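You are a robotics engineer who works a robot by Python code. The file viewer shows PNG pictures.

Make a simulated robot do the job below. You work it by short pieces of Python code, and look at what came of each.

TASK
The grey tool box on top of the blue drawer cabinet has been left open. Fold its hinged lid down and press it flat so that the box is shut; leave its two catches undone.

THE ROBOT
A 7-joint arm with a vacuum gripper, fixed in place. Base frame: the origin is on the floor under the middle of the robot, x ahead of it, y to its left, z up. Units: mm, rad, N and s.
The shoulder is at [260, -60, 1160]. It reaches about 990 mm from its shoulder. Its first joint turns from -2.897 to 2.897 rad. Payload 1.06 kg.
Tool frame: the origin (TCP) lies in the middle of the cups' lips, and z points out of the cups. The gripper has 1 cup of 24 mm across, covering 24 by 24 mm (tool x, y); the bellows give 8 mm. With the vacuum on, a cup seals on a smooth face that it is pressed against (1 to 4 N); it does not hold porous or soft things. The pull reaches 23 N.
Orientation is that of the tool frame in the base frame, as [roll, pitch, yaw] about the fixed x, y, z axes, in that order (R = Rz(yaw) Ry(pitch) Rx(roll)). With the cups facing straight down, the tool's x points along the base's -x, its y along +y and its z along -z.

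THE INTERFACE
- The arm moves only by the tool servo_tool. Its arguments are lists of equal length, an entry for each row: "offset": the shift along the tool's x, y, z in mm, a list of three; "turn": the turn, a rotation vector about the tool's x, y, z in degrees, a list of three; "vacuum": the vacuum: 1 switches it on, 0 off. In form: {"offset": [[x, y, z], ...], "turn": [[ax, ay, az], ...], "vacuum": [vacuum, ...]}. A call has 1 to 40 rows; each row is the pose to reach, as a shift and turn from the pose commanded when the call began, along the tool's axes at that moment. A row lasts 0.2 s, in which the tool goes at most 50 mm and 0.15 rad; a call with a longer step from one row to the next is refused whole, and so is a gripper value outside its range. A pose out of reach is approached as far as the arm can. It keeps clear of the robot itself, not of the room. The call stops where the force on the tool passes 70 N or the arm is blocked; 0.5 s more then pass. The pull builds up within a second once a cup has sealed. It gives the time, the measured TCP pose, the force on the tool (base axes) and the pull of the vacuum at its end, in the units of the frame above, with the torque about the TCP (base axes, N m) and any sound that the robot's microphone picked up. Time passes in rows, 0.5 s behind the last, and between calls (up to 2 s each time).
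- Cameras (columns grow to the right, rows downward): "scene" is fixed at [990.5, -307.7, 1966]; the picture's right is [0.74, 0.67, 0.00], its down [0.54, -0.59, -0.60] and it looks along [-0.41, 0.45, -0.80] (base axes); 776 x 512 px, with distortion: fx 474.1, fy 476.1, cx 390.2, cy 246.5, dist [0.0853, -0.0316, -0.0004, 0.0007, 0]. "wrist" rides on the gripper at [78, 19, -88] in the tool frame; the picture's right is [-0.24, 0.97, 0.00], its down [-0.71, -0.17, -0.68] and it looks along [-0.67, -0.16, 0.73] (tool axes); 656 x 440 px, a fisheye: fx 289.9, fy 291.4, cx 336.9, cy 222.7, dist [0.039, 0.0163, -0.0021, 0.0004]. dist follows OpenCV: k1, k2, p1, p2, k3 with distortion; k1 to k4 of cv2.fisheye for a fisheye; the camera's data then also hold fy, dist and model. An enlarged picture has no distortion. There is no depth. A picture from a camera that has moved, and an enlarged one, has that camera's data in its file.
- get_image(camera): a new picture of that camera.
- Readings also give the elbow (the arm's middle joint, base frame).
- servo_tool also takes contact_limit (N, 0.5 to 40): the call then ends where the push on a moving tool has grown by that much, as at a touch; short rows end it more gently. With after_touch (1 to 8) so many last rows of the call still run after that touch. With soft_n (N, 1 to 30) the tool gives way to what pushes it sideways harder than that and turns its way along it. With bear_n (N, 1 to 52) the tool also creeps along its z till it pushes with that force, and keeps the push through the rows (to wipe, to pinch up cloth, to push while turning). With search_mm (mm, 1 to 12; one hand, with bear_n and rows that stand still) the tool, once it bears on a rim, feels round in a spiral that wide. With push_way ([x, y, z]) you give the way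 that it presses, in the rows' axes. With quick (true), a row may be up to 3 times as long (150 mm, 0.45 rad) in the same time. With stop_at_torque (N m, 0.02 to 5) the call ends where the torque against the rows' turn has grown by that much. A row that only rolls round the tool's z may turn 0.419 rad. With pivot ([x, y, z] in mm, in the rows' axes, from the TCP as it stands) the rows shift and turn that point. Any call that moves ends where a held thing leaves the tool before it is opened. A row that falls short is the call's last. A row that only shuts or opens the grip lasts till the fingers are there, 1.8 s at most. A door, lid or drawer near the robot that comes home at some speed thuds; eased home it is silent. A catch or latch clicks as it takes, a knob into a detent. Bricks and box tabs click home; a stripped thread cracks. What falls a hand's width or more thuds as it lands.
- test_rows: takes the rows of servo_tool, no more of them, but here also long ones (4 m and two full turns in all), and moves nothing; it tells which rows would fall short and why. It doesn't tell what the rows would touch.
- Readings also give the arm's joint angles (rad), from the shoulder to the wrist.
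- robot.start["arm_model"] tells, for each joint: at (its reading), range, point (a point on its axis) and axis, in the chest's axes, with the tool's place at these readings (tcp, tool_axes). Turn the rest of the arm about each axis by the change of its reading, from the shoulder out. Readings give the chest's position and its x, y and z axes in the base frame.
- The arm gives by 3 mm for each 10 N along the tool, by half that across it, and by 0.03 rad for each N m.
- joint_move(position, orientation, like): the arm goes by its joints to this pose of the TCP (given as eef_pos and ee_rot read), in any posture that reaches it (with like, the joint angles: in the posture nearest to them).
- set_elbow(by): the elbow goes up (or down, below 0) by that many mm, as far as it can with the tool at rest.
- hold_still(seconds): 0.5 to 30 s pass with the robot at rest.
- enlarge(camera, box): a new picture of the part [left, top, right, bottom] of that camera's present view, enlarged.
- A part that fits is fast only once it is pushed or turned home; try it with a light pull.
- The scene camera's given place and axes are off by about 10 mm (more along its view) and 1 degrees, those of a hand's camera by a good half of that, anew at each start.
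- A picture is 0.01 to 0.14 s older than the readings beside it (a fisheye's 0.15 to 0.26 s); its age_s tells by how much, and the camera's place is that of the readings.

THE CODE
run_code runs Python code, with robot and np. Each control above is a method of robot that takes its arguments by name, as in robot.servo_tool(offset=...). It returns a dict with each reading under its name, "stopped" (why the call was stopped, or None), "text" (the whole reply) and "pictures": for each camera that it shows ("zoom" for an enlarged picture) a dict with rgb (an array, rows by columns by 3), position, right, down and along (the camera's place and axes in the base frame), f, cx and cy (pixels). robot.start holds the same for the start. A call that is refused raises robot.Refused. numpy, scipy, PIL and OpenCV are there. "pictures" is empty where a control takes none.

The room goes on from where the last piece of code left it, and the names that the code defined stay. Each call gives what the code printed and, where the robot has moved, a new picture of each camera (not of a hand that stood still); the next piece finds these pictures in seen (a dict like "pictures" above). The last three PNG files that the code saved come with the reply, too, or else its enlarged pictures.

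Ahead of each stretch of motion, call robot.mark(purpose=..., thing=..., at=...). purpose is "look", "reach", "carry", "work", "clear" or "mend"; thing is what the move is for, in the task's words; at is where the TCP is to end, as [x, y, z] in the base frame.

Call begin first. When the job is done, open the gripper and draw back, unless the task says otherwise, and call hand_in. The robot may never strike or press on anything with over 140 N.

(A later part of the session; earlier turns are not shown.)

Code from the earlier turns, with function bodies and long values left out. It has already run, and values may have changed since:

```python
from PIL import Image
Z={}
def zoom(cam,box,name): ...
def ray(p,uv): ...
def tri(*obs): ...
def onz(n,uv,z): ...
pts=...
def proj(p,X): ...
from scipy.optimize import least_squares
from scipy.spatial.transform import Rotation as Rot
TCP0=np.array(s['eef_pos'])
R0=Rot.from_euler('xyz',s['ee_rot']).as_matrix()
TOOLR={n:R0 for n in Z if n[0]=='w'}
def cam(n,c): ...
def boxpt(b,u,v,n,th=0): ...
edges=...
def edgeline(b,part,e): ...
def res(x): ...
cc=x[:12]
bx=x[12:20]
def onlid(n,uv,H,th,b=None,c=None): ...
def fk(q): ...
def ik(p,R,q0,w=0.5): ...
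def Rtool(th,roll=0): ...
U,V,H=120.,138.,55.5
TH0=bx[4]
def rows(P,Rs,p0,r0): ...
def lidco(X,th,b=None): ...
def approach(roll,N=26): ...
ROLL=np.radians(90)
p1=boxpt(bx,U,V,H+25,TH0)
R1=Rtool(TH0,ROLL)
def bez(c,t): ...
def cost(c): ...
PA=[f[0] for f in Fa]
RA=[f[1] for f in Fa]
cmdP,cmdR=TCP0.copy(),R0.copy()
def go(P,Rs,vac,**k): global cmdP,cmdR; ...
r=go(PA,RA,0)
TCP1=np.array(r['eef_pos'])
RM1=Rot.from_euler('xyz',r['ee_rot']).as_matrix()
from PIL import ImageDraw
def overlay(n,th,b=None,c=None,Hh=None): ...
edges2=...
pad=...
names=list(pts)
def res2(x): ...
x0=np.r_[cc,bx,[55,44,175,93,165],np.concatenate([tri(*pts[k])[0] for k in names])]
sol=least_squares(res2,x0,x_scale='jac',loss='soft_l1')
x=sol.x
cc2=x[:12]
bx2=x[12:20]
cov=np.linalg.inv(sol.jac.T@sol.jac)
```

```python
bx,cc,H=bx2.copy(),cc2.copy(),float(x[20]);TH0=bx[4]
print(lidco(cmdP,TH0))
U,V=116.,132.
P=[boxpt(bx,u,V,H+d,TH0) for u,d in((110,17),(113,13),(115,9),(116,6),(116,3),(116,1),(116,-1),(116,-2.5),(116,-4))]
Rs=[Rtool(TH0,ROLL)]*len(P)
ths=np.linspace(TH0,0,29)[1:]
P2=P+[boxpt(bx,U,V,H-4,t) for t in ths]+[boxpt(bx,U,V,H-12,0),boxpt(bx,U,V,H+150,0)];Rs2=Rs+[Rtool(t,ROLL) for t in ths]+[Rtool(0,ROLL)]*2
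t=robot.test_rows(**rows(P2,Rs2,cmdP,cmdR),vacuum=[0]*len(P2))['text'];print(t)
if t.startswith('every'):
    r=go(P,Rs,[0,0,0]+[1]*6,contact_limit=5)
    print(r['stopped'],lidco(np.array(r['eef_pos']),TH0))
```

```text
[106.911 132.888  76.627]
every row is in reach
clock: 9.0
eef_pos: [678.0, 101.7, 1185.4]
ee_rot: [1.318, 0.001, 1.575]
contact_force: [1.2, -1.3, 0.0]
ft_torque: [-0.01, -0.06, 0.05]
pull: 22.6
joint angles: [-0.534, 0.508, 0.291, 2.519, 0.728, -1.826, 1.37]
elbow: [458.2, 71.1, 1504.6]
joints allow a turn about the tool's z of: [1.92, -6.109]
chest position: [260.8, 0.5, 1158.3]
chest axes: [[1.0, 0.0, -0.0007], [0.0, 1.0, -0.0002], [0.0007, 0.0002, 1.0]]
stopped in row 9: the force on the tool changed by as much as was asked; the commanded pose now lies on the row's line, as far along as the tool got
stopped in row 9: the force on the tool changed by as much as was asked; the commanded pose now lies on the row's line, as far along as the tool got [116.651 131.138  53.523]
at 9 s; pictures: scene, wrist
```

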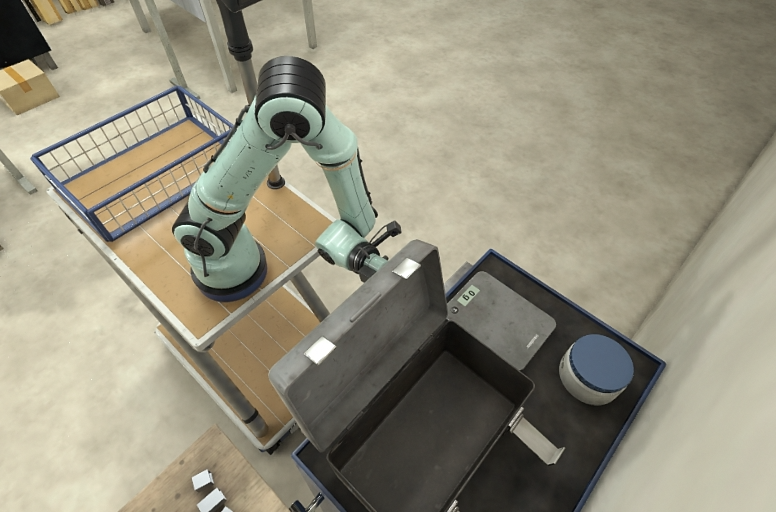

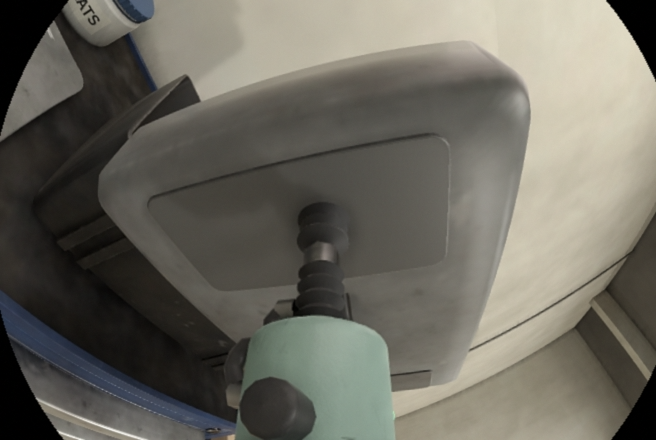

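```python
import cv2
TCP2=np.array(r['eef_pos']);RM2=Rot.from_euler('xyz',r['ee_rot']).as_matrix()
def shift(a,b,uv,h=28,m=45):
    A=cv2.cvtColor(Z[a]['rgb'],cv2.COLOR_RGB2GRAY);B=cv2.cvtColor(Z[b]['rgb'],cv2.COLOR_RGB2GRAY);u,v=uv
    x0=max(0,u-h-m);y0=max(0,v-h-m)
    M=cv2.matchTemplate(B[y0:v+h+m,x0:u+h+m],A[v-h:v+h,u-h:u+h],cv2.TM_CCOEFF_NORMED);_,sc,_,l=cv2.minMaxLoc(M)
    return np.array([l[0]+x0+h-u,l[1]+y0+h-v]),round(sc,2)
def onzc(n,uv,z):
    o,d=ray(cam(n,cc),uv);return o+d*(z-o[2])/d[2]
BOX={'s2':[370,230,520,330],'s3':[255,320,405,470],'s4':[430,350,680,512],'s6':[410,290,500,360],'s7':[295,415,385,490]}
for n,b in BOX.items(): Z[n+'b']=robot.enlarge(camera='scene',box=b)['pictures']['zoom']
for n,uv,z,w in(('s2',(198,142),1288,'keeperL'),('s3',(297,116),1288,'keeperR'),('s6',(375,240),1086,'backL'),('s7',(305,295),1086,'backR'),('s4',(325,122),1086,'frontL'),('s4',(405,335),1050,'catch'),('s2',(624,110),973,'cab')):
    d,sc=shift(n,n+'b',uv);print(w,d,sc,(onzc(n,np.array(uv)+d,z)-onzc(n,uv,z)).round(1))
for n,box in(('wd',[130,100,480,310]),('we',[20,50,240,290])):
    zoom('wrist',box,n);TOOLR[n]=RM2;overlay(n,TH0)
```

```text
keeperL [-5 -2] 0.97 [-1.8 -0.5  0. ]
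keeperR [-1  0] 0.82 [-0.3 -0.3  0. ]
backL [-6 -4] 0.99 [-2.  -0.1  0. ]
backR [0 1] 0.98 [ 0.2 -0.2  0. ]
frontL [-2 -3] 0.99 [-1.9  0.8  0. ]
catch [-1 -4] 1.0 [-1.5  1.5  0. ]
cab [0 0] 1.0 [0. 0. 0.]
wd {'position': array([ 588.2,  176.4, 1179.5]), 'right': array([-0.244, -0.236,  0.941]), 'down': array([-0.618, -0.71 , -0.338]), 'along': array([ 0.747, -0.664,  0.027]), 'f': 450.7, 'cx': 402.1, 'cy': 364.7, 'age_s': 0.211, 'rgb': (656, 656, 3)}
we {'position': array([ 588.2,  176.4, 1179.5]), 'right': array([-0.244, -0.236,  0.941]), 'down': array([-0.618, -0.71 , -0.338]), 'along': array([ 0.747, -0.664,  0.027]), 'f': 261.6, 'cx': 560.9, 'cy': 560.9, 'age_s': 0.211, 'rgb': (656, 656, 3)}
at 9 s; pictures: wd.png, we.png
```

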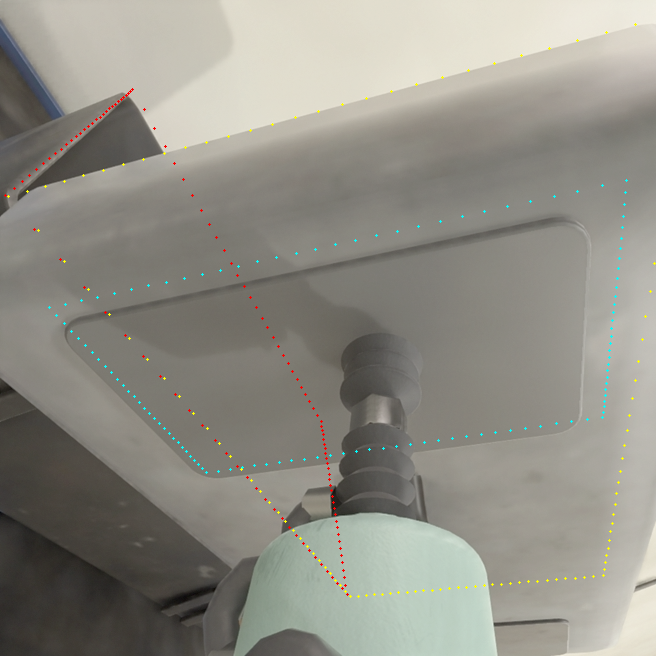

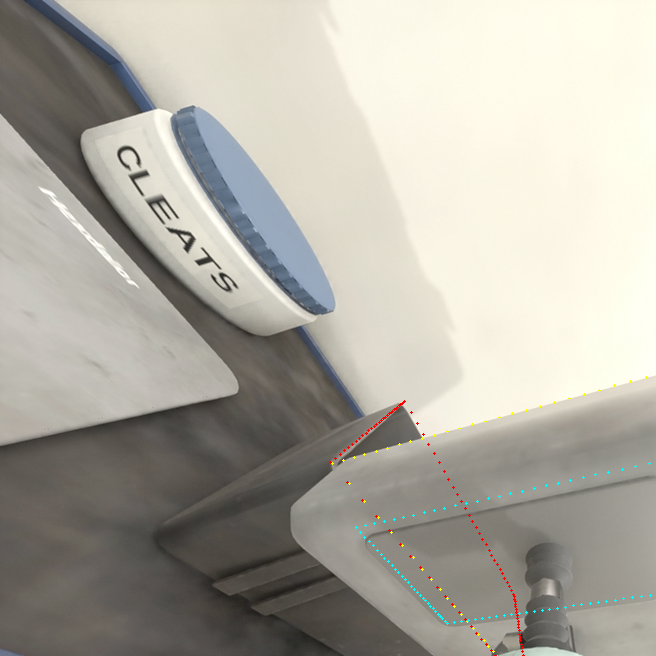

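```python
bx[0]-=0.9;bx[3]+=0.006
AX=Rot.from_euler('z',bx[3]*0.5).apply([0,1,0])
Pg,Rg=TCP2.copy(),RM2.copy();HP=boxpt(bx,0,131,0)
print(lidco(Pg,TH0))
def arc(th):
    Q=Rot.from_rotvec(AX*(TH0-th)).as_matrix();return HP+Q@(Pg-HP),Q@Rg
N=38;w=np.minimum(1,np.minimum(np.arange(1,N+1)/3,np.arange(N,0,-1)/3))
ths=TH0+(np.radians(8)-TH0)*np.cumsum(w)/w.sum()
P,Rs=zip(*[arc(t) for t in ths])
Pt,Rt=zip(*[arc(t) for t in list(ths)+[0.05,-0.03]])
t=robot.test_rows(**rows(Pt,Rt,cmdP,cmdR),vacuum=[1]*40)['text'];print(t)
if t.startswith('every'):
    robot.mark(purpose='work',thing='lid of the grey tool box',at=arc(0)[0].round(0).tolist())
    r=go(P,Rs,1,contact_limit=20);print(P[-1])
```

```text
[116.22  131.621  51.89 ]
every row is in reach
clock: 18.4
eef_pos: [864.3, 98.3, 1152.7]
ee_rot: [3.008, -0.001, 1.573]
contact_force: [-0.1, -0.4, -4.9]
ft_torque: [0.01, 0.07, -0.01]
pull: 22.4
joint angles: [0.283, 0.728, 0.747, 1.393, 2.566, -1.1, -1.031]
elbow: [552.5, -116.3, 1449.2]
joints allow a turn about the tool's z of: [4.189, -2.269]
chest position: [261.1, -0.3, 1158.6]
chest axes: [[1.0, 0.0, -0.0009], [0.0, 1.0, 0.0003], [0.0009, -0.0003, 1.0]]
[ 865.68   102.076 1153.816]
at 18 s; pictures: scene, wrist
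```

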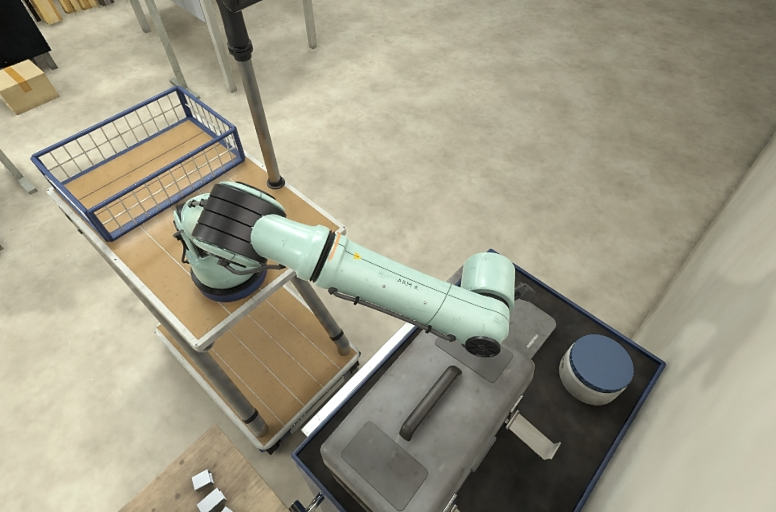

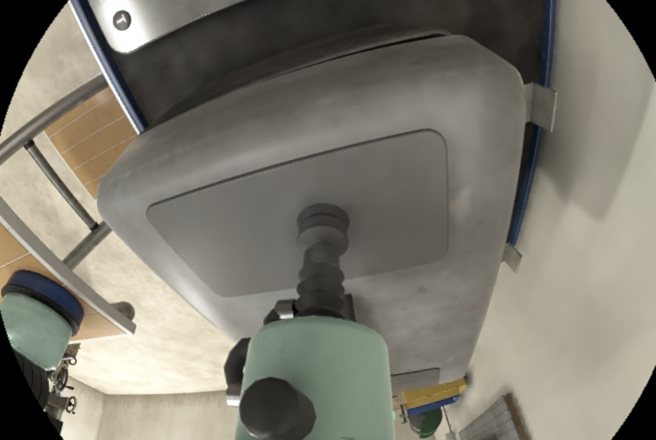

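```python
zoom('scene',BOX['s4'],'s4c')
d,sc=shift('s4','s4c',(405,335));print(d,sc,(onzc('s4',np.array((405,335))+d,1060)-onzc('s4',(405,335),1060)).round(1))
zoom('scene',[280,290,600,512],'sA');overlay('sA',np.radians(8))
zoom('wrist',[130,0,520,160],'wf')
```

```text
s4c {'position': array([ 990.5, -307.7, 1966. ]), 'right': array([0.741, 0.671, 0.   ]), 'down': array([ 0.535, -0.591, -0.604]), 'along': array([-0.406,  0.448, -0.797]), 'f': 1517.3, 'cx': -124.4, 'cy': -317.6, 'age_s': 0.087, 'rgb': (513, 776, 3)}
[-12 -19] 0.96 [-10.3   4.4   0. ]
sA {'position': array([ 990.5, -307.7, 1966. ]), 'right': array([0.741, 0.671, 0.   ]), 'down': array([ 0.535, -0.591, -0.604]), 'along': array([-0.406,  0.448, -0.797]), 'f': 1126.8, 'cx': 273.0, 'cy': -101.5, 'age_s': 0.087, 'rgb': (513, 776, 3)}
wf {'position': array([ 872.2,  175.8, 1240.9]), 'right': array([ 0.964, -0.235,  0.129]), 'down': array([-0.261, -0.709,  0.655]), 'along': array([-0.063, -0.665, -0.744]), 'f': 339.5, 'cx': 355.4, 'cy': 555.2, 'age_s': 0.218, 'rgb': (656, 656, 3)}
at 18 s; pictures: s4c.png, sA.png, wf.png
```

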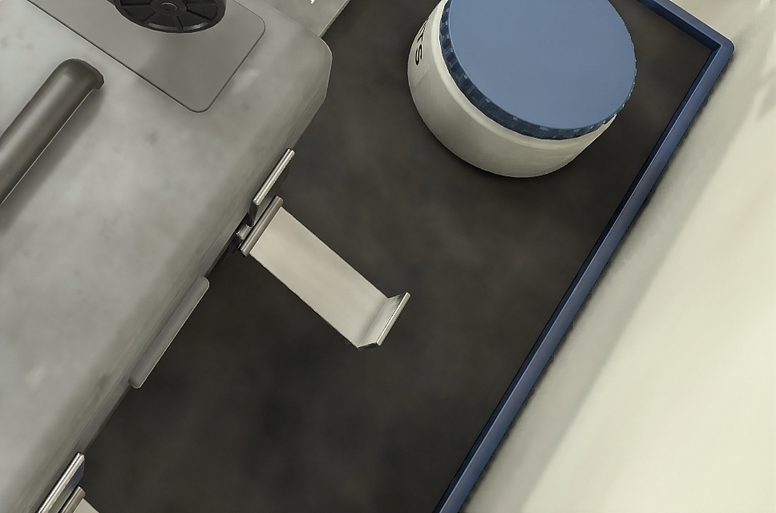

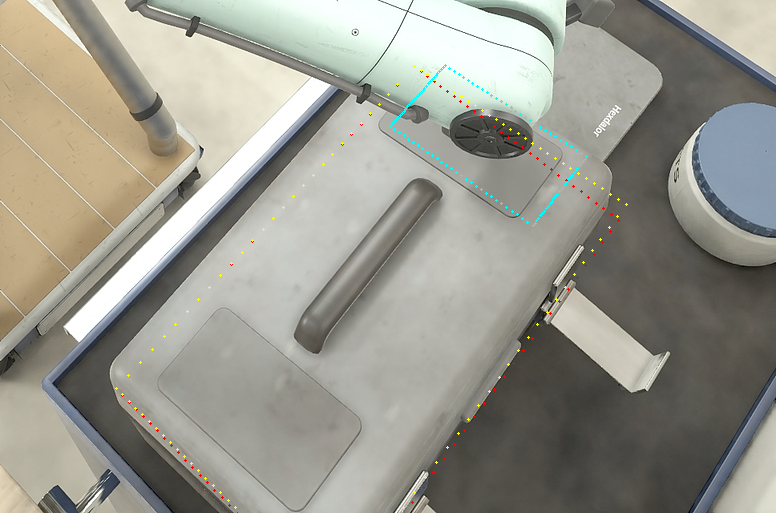

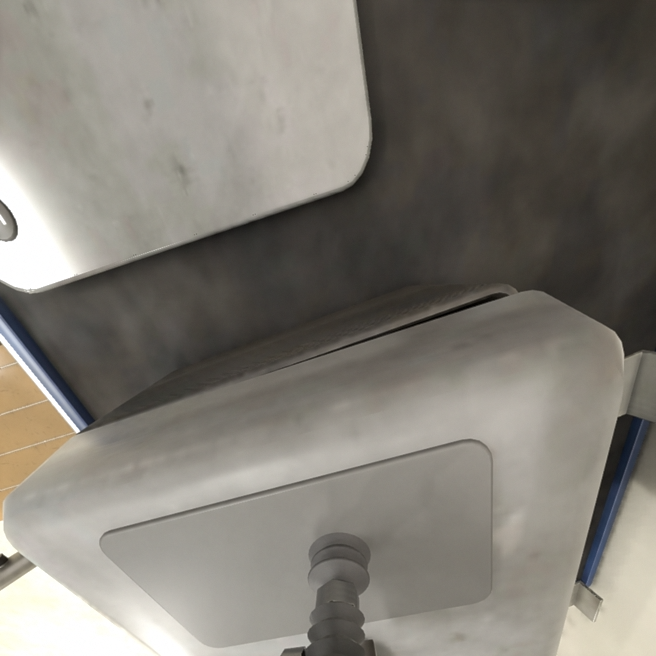

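```python
PR=[arc(np.radians(t)) for t in (6.8,5.3,3.8,2.6,1.6,0.8,0)]
pe,Re=arc(0)
PR+=[(pe-np.array([0,0,1.3*k]),Re) for k in range(1,14)]
P,Rs=zip(*PR)
robot.mark(purpose='work',thing='lid of the grey tool box',at=pe.round(0).tolist())
r=go(P,Rs,1,contact_limit=18);print(pe)
zoom('scene',BOX['s4'],'s4d');zoom('scene',[300,420,420,512],'sB');zoom('wrist',[130,0,520,160],'wg')
```

```text
clock: 22.1
eef_pos: [873.5, 99.2, 1138.3]
ee_rot: [3.13, -0.002, 1.568]
contact_force: [-2.0, 1.6, 0.5]
ft_torque: [-0.05, -0.06, -0.09]
pull: 22.5
joint angles: [0.267, 0.838, 0.785, 1.269, 2.555, -1.253, -1.047]
elbow: [583.5, -120.5, 1416.1]
joints allow a turn about the tool's z of: [4.189, -2.094]
chest position: [261.0, -0.3, 1158.6]
chest axes: [[1.0, 0.0001, -0.0008], [-0.0001, 1.0, 0.0003], [0.0008, -0.0003, 1.0]]
heard: click
stopped in row 16: the force on the tool changed by as much as was asked; the commanded pose now lies on the row's line, as far along as the tool got
[ 874.033  102.093 1138.146]
s4d {'position': array([ 990.5, -307.7, 1966. ]), 'right': array([0.741, 0.671, 0.   ]), 'down': array([ 0.535, -0.591, -0.604]), 'along': array([-0.406,  0.448, -0.797]), 'f': 1517.3, 'cx': -124.4, 'cy': -317.6, 'age_s': 0.108, 'rgb': (513, 776, 3)}
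sB {'position': array([ 990.5, -307.7, 1966. ]), 'right': array([0.741, 0.671, 0.   ]), 'down': array([ 0.535, -0.591, -0.604]), 'along': array([-0.406,  0.448, -0.797]), 'f': 2761.9, 'cx': 561.8, 'cy': -994.1, 'age_s': 0.108, 'rgb': (513, 776, 3)}
wg {'position': array([ 891.8,  176.3, 1226.2]), 'right': array([ 0.972, -0.237,  0.009]), 'down': array([-0.179, -0.71 ,  0.681]), 'along': array([-0.155, -0.663, -0.733]), 'f': 339.5, 'cx': 355.4, 'cy': 555.2, 'age_s': 0.206, 'rgb': (656, 656, 3)}
at 22 s; pictures: scene, wrist, s4d.png, sB.png, wg.png
```

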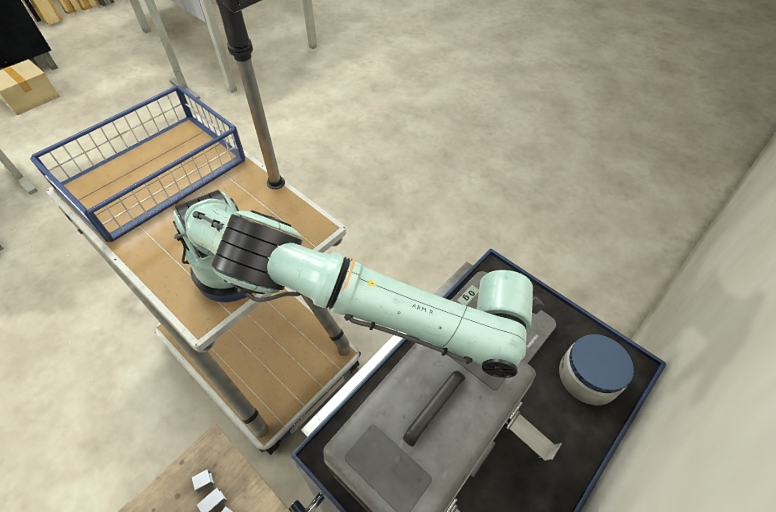

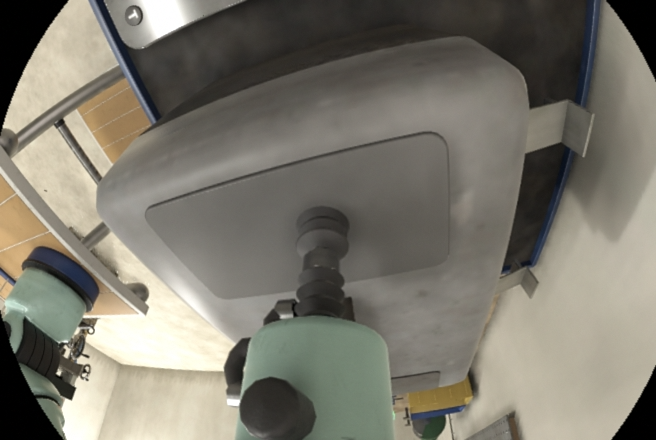

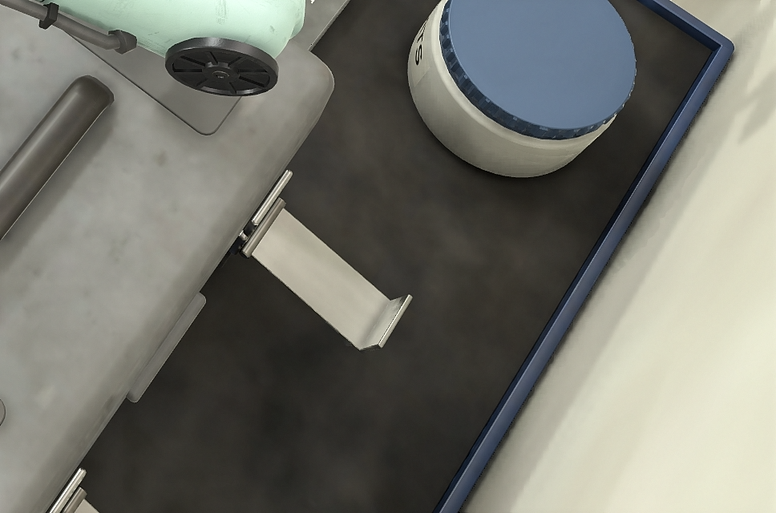

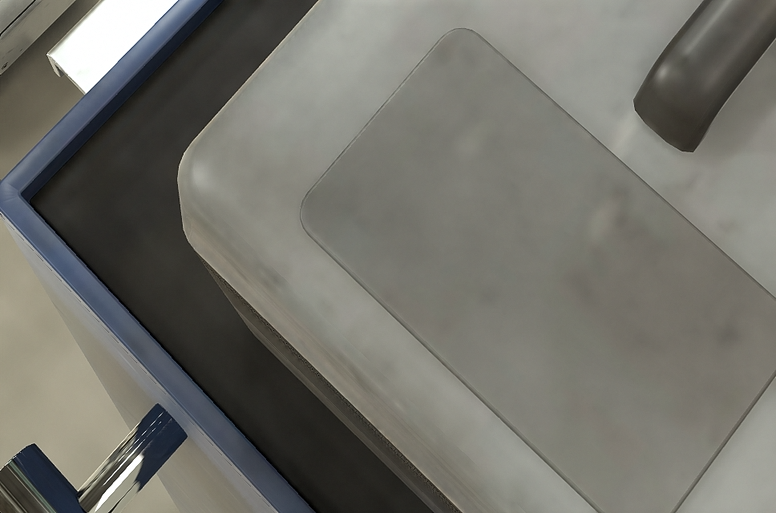

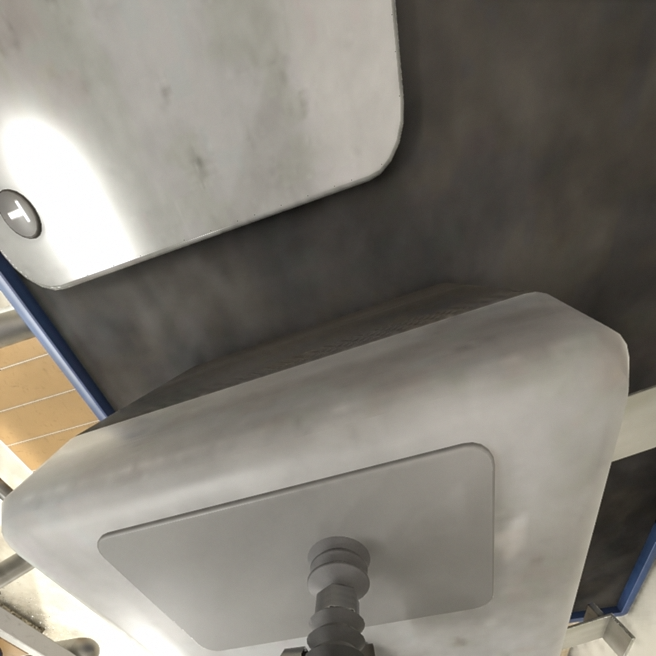

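```python
TCP3=np.array(r['eef_pos']);RM3=Rot.from_euler('xyz',r['ee_rot']).as_matrix();TOOLR['wg']=RM3
G=dict(zip(names,x[25:].reshape(-1,3)))
KL={k:lidco(G[k],bx2[4],bx2) for k in names if k[0]=='k'};print({k:v.round(1) for k,v in KL.items()})
Hh,ub,uf,vi,vo=x[20:25]
obs=[('wg',(130,526),1,'o'),('wg',(450,447),1,'o'),('wg',(494,480),1,'f'),('wg',(493,585),1,'f'),('wg',(240,648),1,'i'),('wg',(460,610),1,'i'),('wg',(108,561),1,'b'),('wg',(185,638),1,'b'),
('sB',(315,183),-1,'b'),('sB',(435,46),-1,'b'),('sB',(500,55),-1,'i'),('sB',(760,284),-1,'i'),('sB',(330,256),-1,'o'),('sB',(580,498),-1,'o'),
('s4d',(100,58),1,'i'),('s4d',(190,127),1,'i'),('s4d',(228,114),1,'f')]
def res3(y):
    b=bx2.copy();b[0]+=y[0];b[1]+=y[1];b[3]+=y[2];b[2]+=y[4];out=[y[4]/2]
    for n,uv,sg,e in obs:
        a={'o':((ub,vo),(uf,vo)),'i':((ub,vi),(uf,vi)),'f':((uf,vi),(uf,vo)),'b':((ub,vi),(ub,vo))}[e]
        A,B=[boxpt(b,u,sg*v,Hh,y[3]) for u,v in a];o,d=ray(cam(n,cc),uv);Nn=np.cross(A-o,B-o);out.append(Nn@d/np.linalg.norm(Nn)/(0.004 if n=='wg' else 0.0015))
    return np.array(out)
s3=least_squares(res3,np.zeros(5),x_scale='jac');print(s3.x,np.degrees(s3.x[2:4]),np.degrees(np.sqrt(np.diag(np.linalg.inv(s3.jac.T@s3.jac)))[3]),s3.fun.round(1))
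zoom('scene',[480,385,570,465],'sC');zoom('scene',[420,465,500,512],'sD')
```

```text
{'kR_out_top': array([214.5, 119.8,  20.9]), 'kR_in_top': array([213.4,  81.8,  21.5]), 'kR_out_bot': array([214.2, 119.4, -11.7]), 'kR_in_bot': array([214.1,  81. , -11.9]), 'kL_in_top': array([214. , -80.7,  20.8]), 'kL_out_top': array([ 214.5, -119.4,   20.5]), 'kL_in_bot': array([215. , -81.3, -12.6]), 'kL_out_bot': array([ 215. , -119.3,  -12.1])}
[-3.614 -1.392  0.008 -0.019  2.788] [ 0.481 -1.117] 0.44632540143848654 [ 1.4  0.3 -2.2  0.7  2.4  1.1  0.1  0.6 -0.8  0.9  1.4  1.8 -0.4  1.5
  0.2  1.2  0.2 -5.2]
sC {'position': array([ 990.5, -307.7, 1966. ]), 'right': array([0.741, 0.671, 0.   ]), 'down': array([ 0.535, -0.591, -0.604]), 'along': array([-0.406,  0.448, -0.797]), 'f': 3114.7, 'cx': -481.6, 'cy': -890.9, 'age_s': 0.108, 'rgb': (513, 776, 3)}
sD {'position': array([ 990.5, -307.7, 1966. ]), 'right': array([0.741, 0.671, 0.   ]), 'down': array([ 0.535, -0.591, -0.604]), 'along': array([-0.406,  0.448, -0.797]), 'f': 4681.9, 'cx': -286.8, 'cy': -2049.7, 'age_s': 0.108, 'rgb': (513, 776, 3)}
at 22 s; pictures: sC.png, sD.png
```

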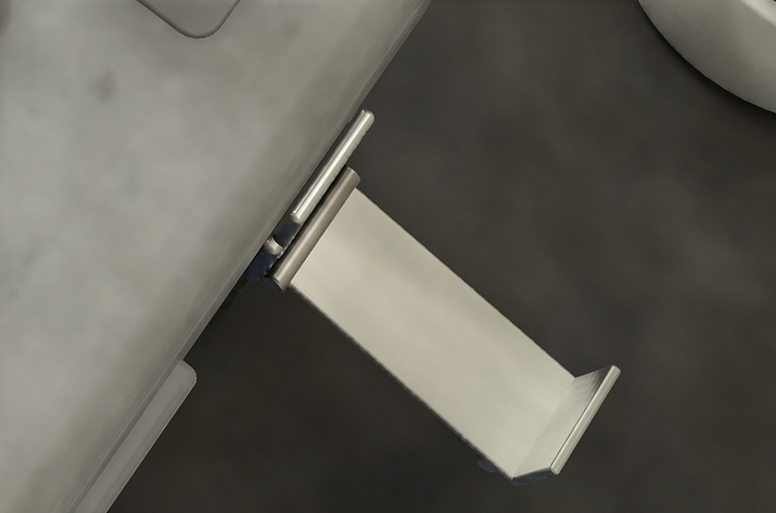

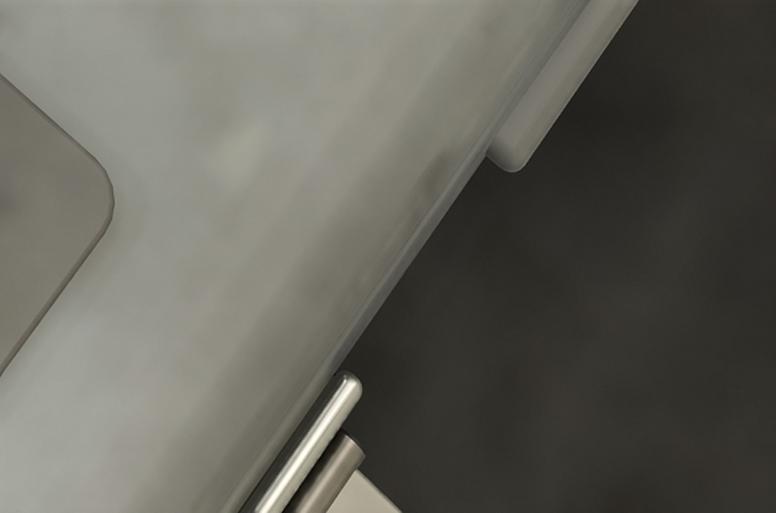

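```python
end=cmdP+np.array([-40,50,130.])
P=[cmdP.copy()]*4+[cmdP+np.array([-40*t*t,50*t*t,130*t]) for t in (0.02,0.07,0.18,0.36,0.56,0.75,0.9,0.98,1)]
Rs=[cmdR]*len(P)
t=robot.test_rows(**rows(P,Rs,cmdP,cmdR),vacuum=[0]*len(P))['text'];print(t)
if t.startswith('every'):
    robot.mark(purpose='clear',thing='lid of the grey tool box',at=end.round(0).tolist())
    r=go(P,Rs,0)
    zoom('scene',[480,385,570,465],'sE');zoom('scene',[280,240,680,512],'sF');zoom('wrist',[150,100,520,340],'wh')
    for uv,w in(((365,120),'keeper'),((185,375),'lip'),((600,380),'catch')):print(w,shift('sC','sE',uv))
```

```text
every row is in reach
clock: 25.6
eef_pos: [835.4, 148.8, 1268.9]
ee_rot: [-3.139, -0.002, 1.567]
contact_force: [-0.3, -0.9, -0.3]
ft_torque: [-0.01, -0.01, -0.01]
pull: 0.0
joint angles: [0.234, 0.75, 0.969, 1.126, 2.548, -1.538, -0.963]
elbow: [558.3, -99.3, 1448.4]
joints allow a turn about the tool's z of: [4.014, -2.269]
chest position: [261.6, -0.1, 1158.4]
chest axes: [[1.0, 0.0, -0.0013], [0.0, 1.0, 0.0001], [0.0013, -0.0001, 1.0]]
sE {'position': array([ 990.5, -307.7, 1966. ]), 'right': array([0.741, 0.671, 0.   ]), 'down': array([ 0.535, -0.591, -0.604]), 'along': array([-0.406,  0.448, -0.797]), 'f': 3114.7, 'cx': -481.6, 'cy': -890.9, 'age_s': 0.092, 'rgb': (513, 776, 3)}
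sF {'position': array([ 990.5, -307.7, 1966. ]), 'right': array([0.741, 0.671, 0.   ]), 'down': array([ 0.535, -0.591, -0.604]), 'along': array([-0.406,  0.448, -0.797]), 'f': 919.5, 'cx': 220.8, 'cy': 12.3, 'age_s': 0.092, 'rgb': (513, 776, 3)}
wh {'position': array([ 855.4,  225.7, 1356.7]), 'right': array([ 0.971, -0.238, -0.004]), 'down': array([-0.171, -0.709,  0.684]), 'along': array([-0.165, -0.663, -0.73 ]), 'f': 426.2, 'cx': 332.1, 'cy': 333.2, 'age_s': 0.223, 'rgb': (656, 656, 3)}
keeper (array([2, 2]), 0.99)
lip (array([1, 2]), 0.99)
catch (array([2, 2]), 0.99)
at 26 s; pictures: scene, wrist, sE.png, sF.png, wh.png
```

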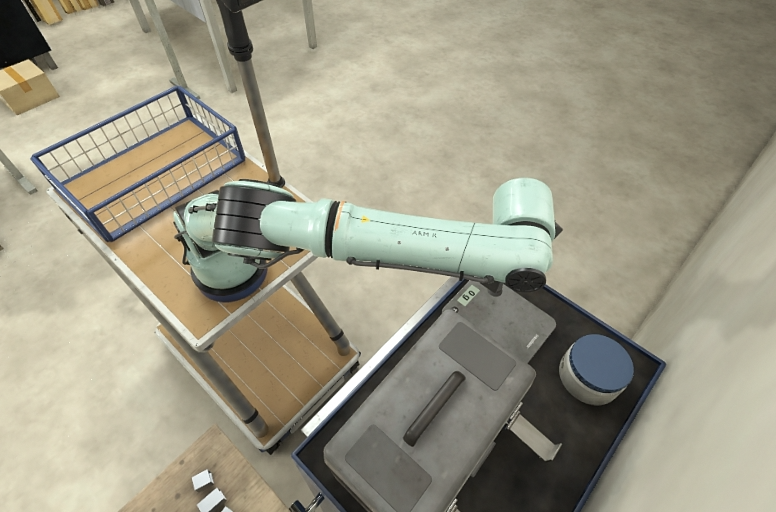

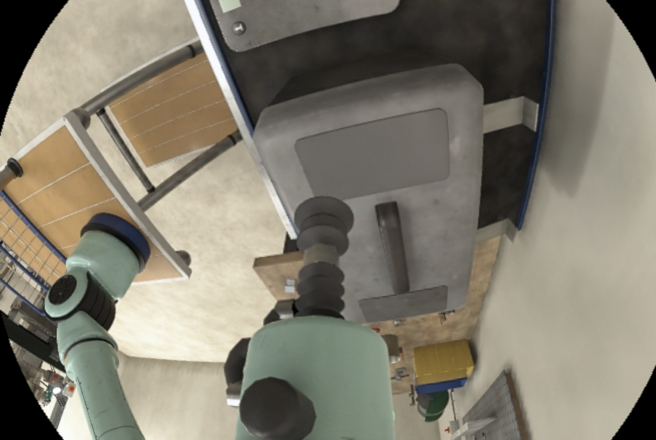

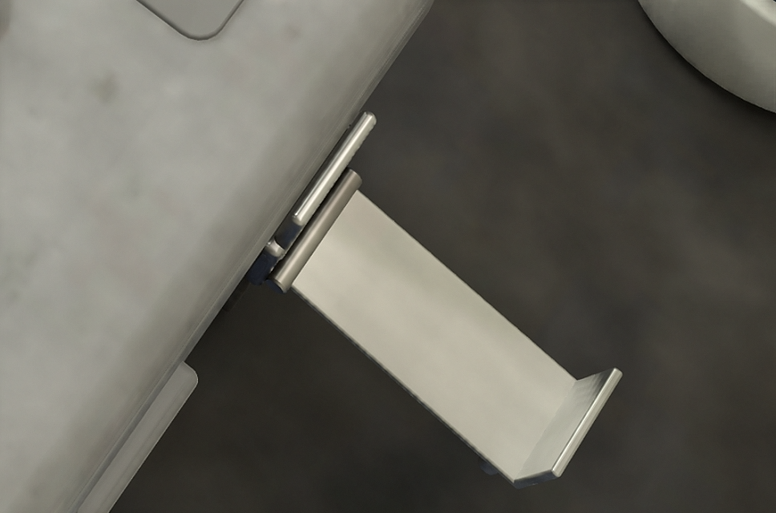

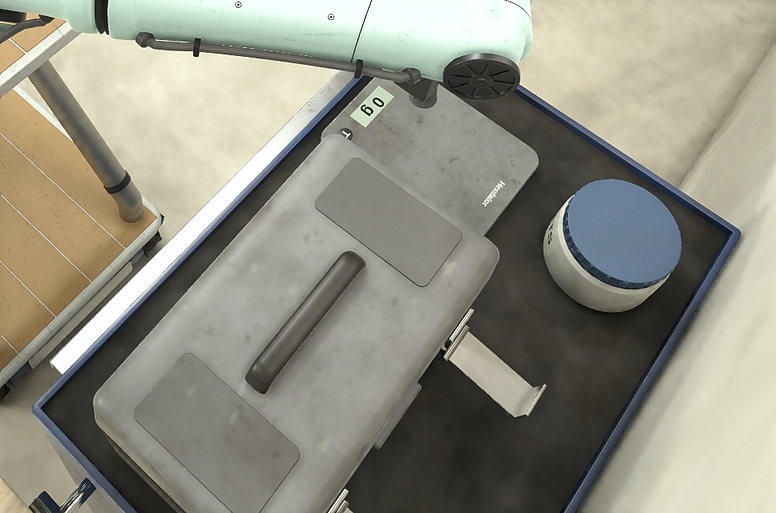

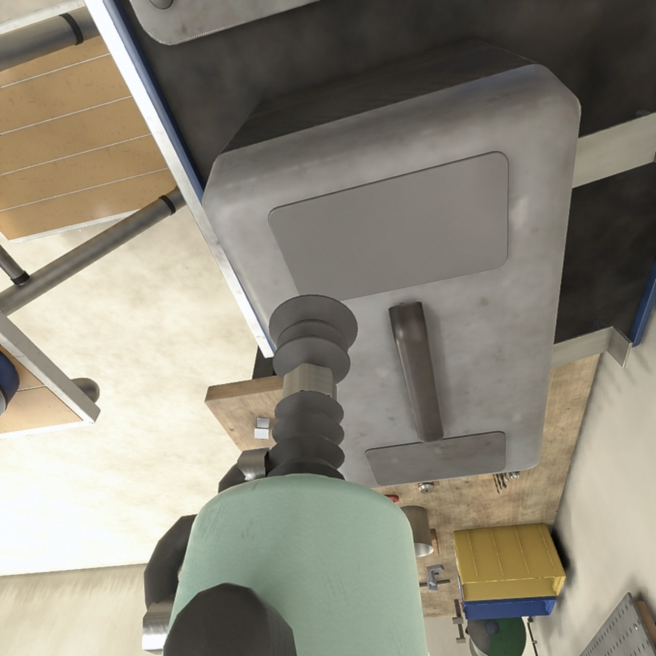

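Request:
hand_in()

```text
Handed in.
```

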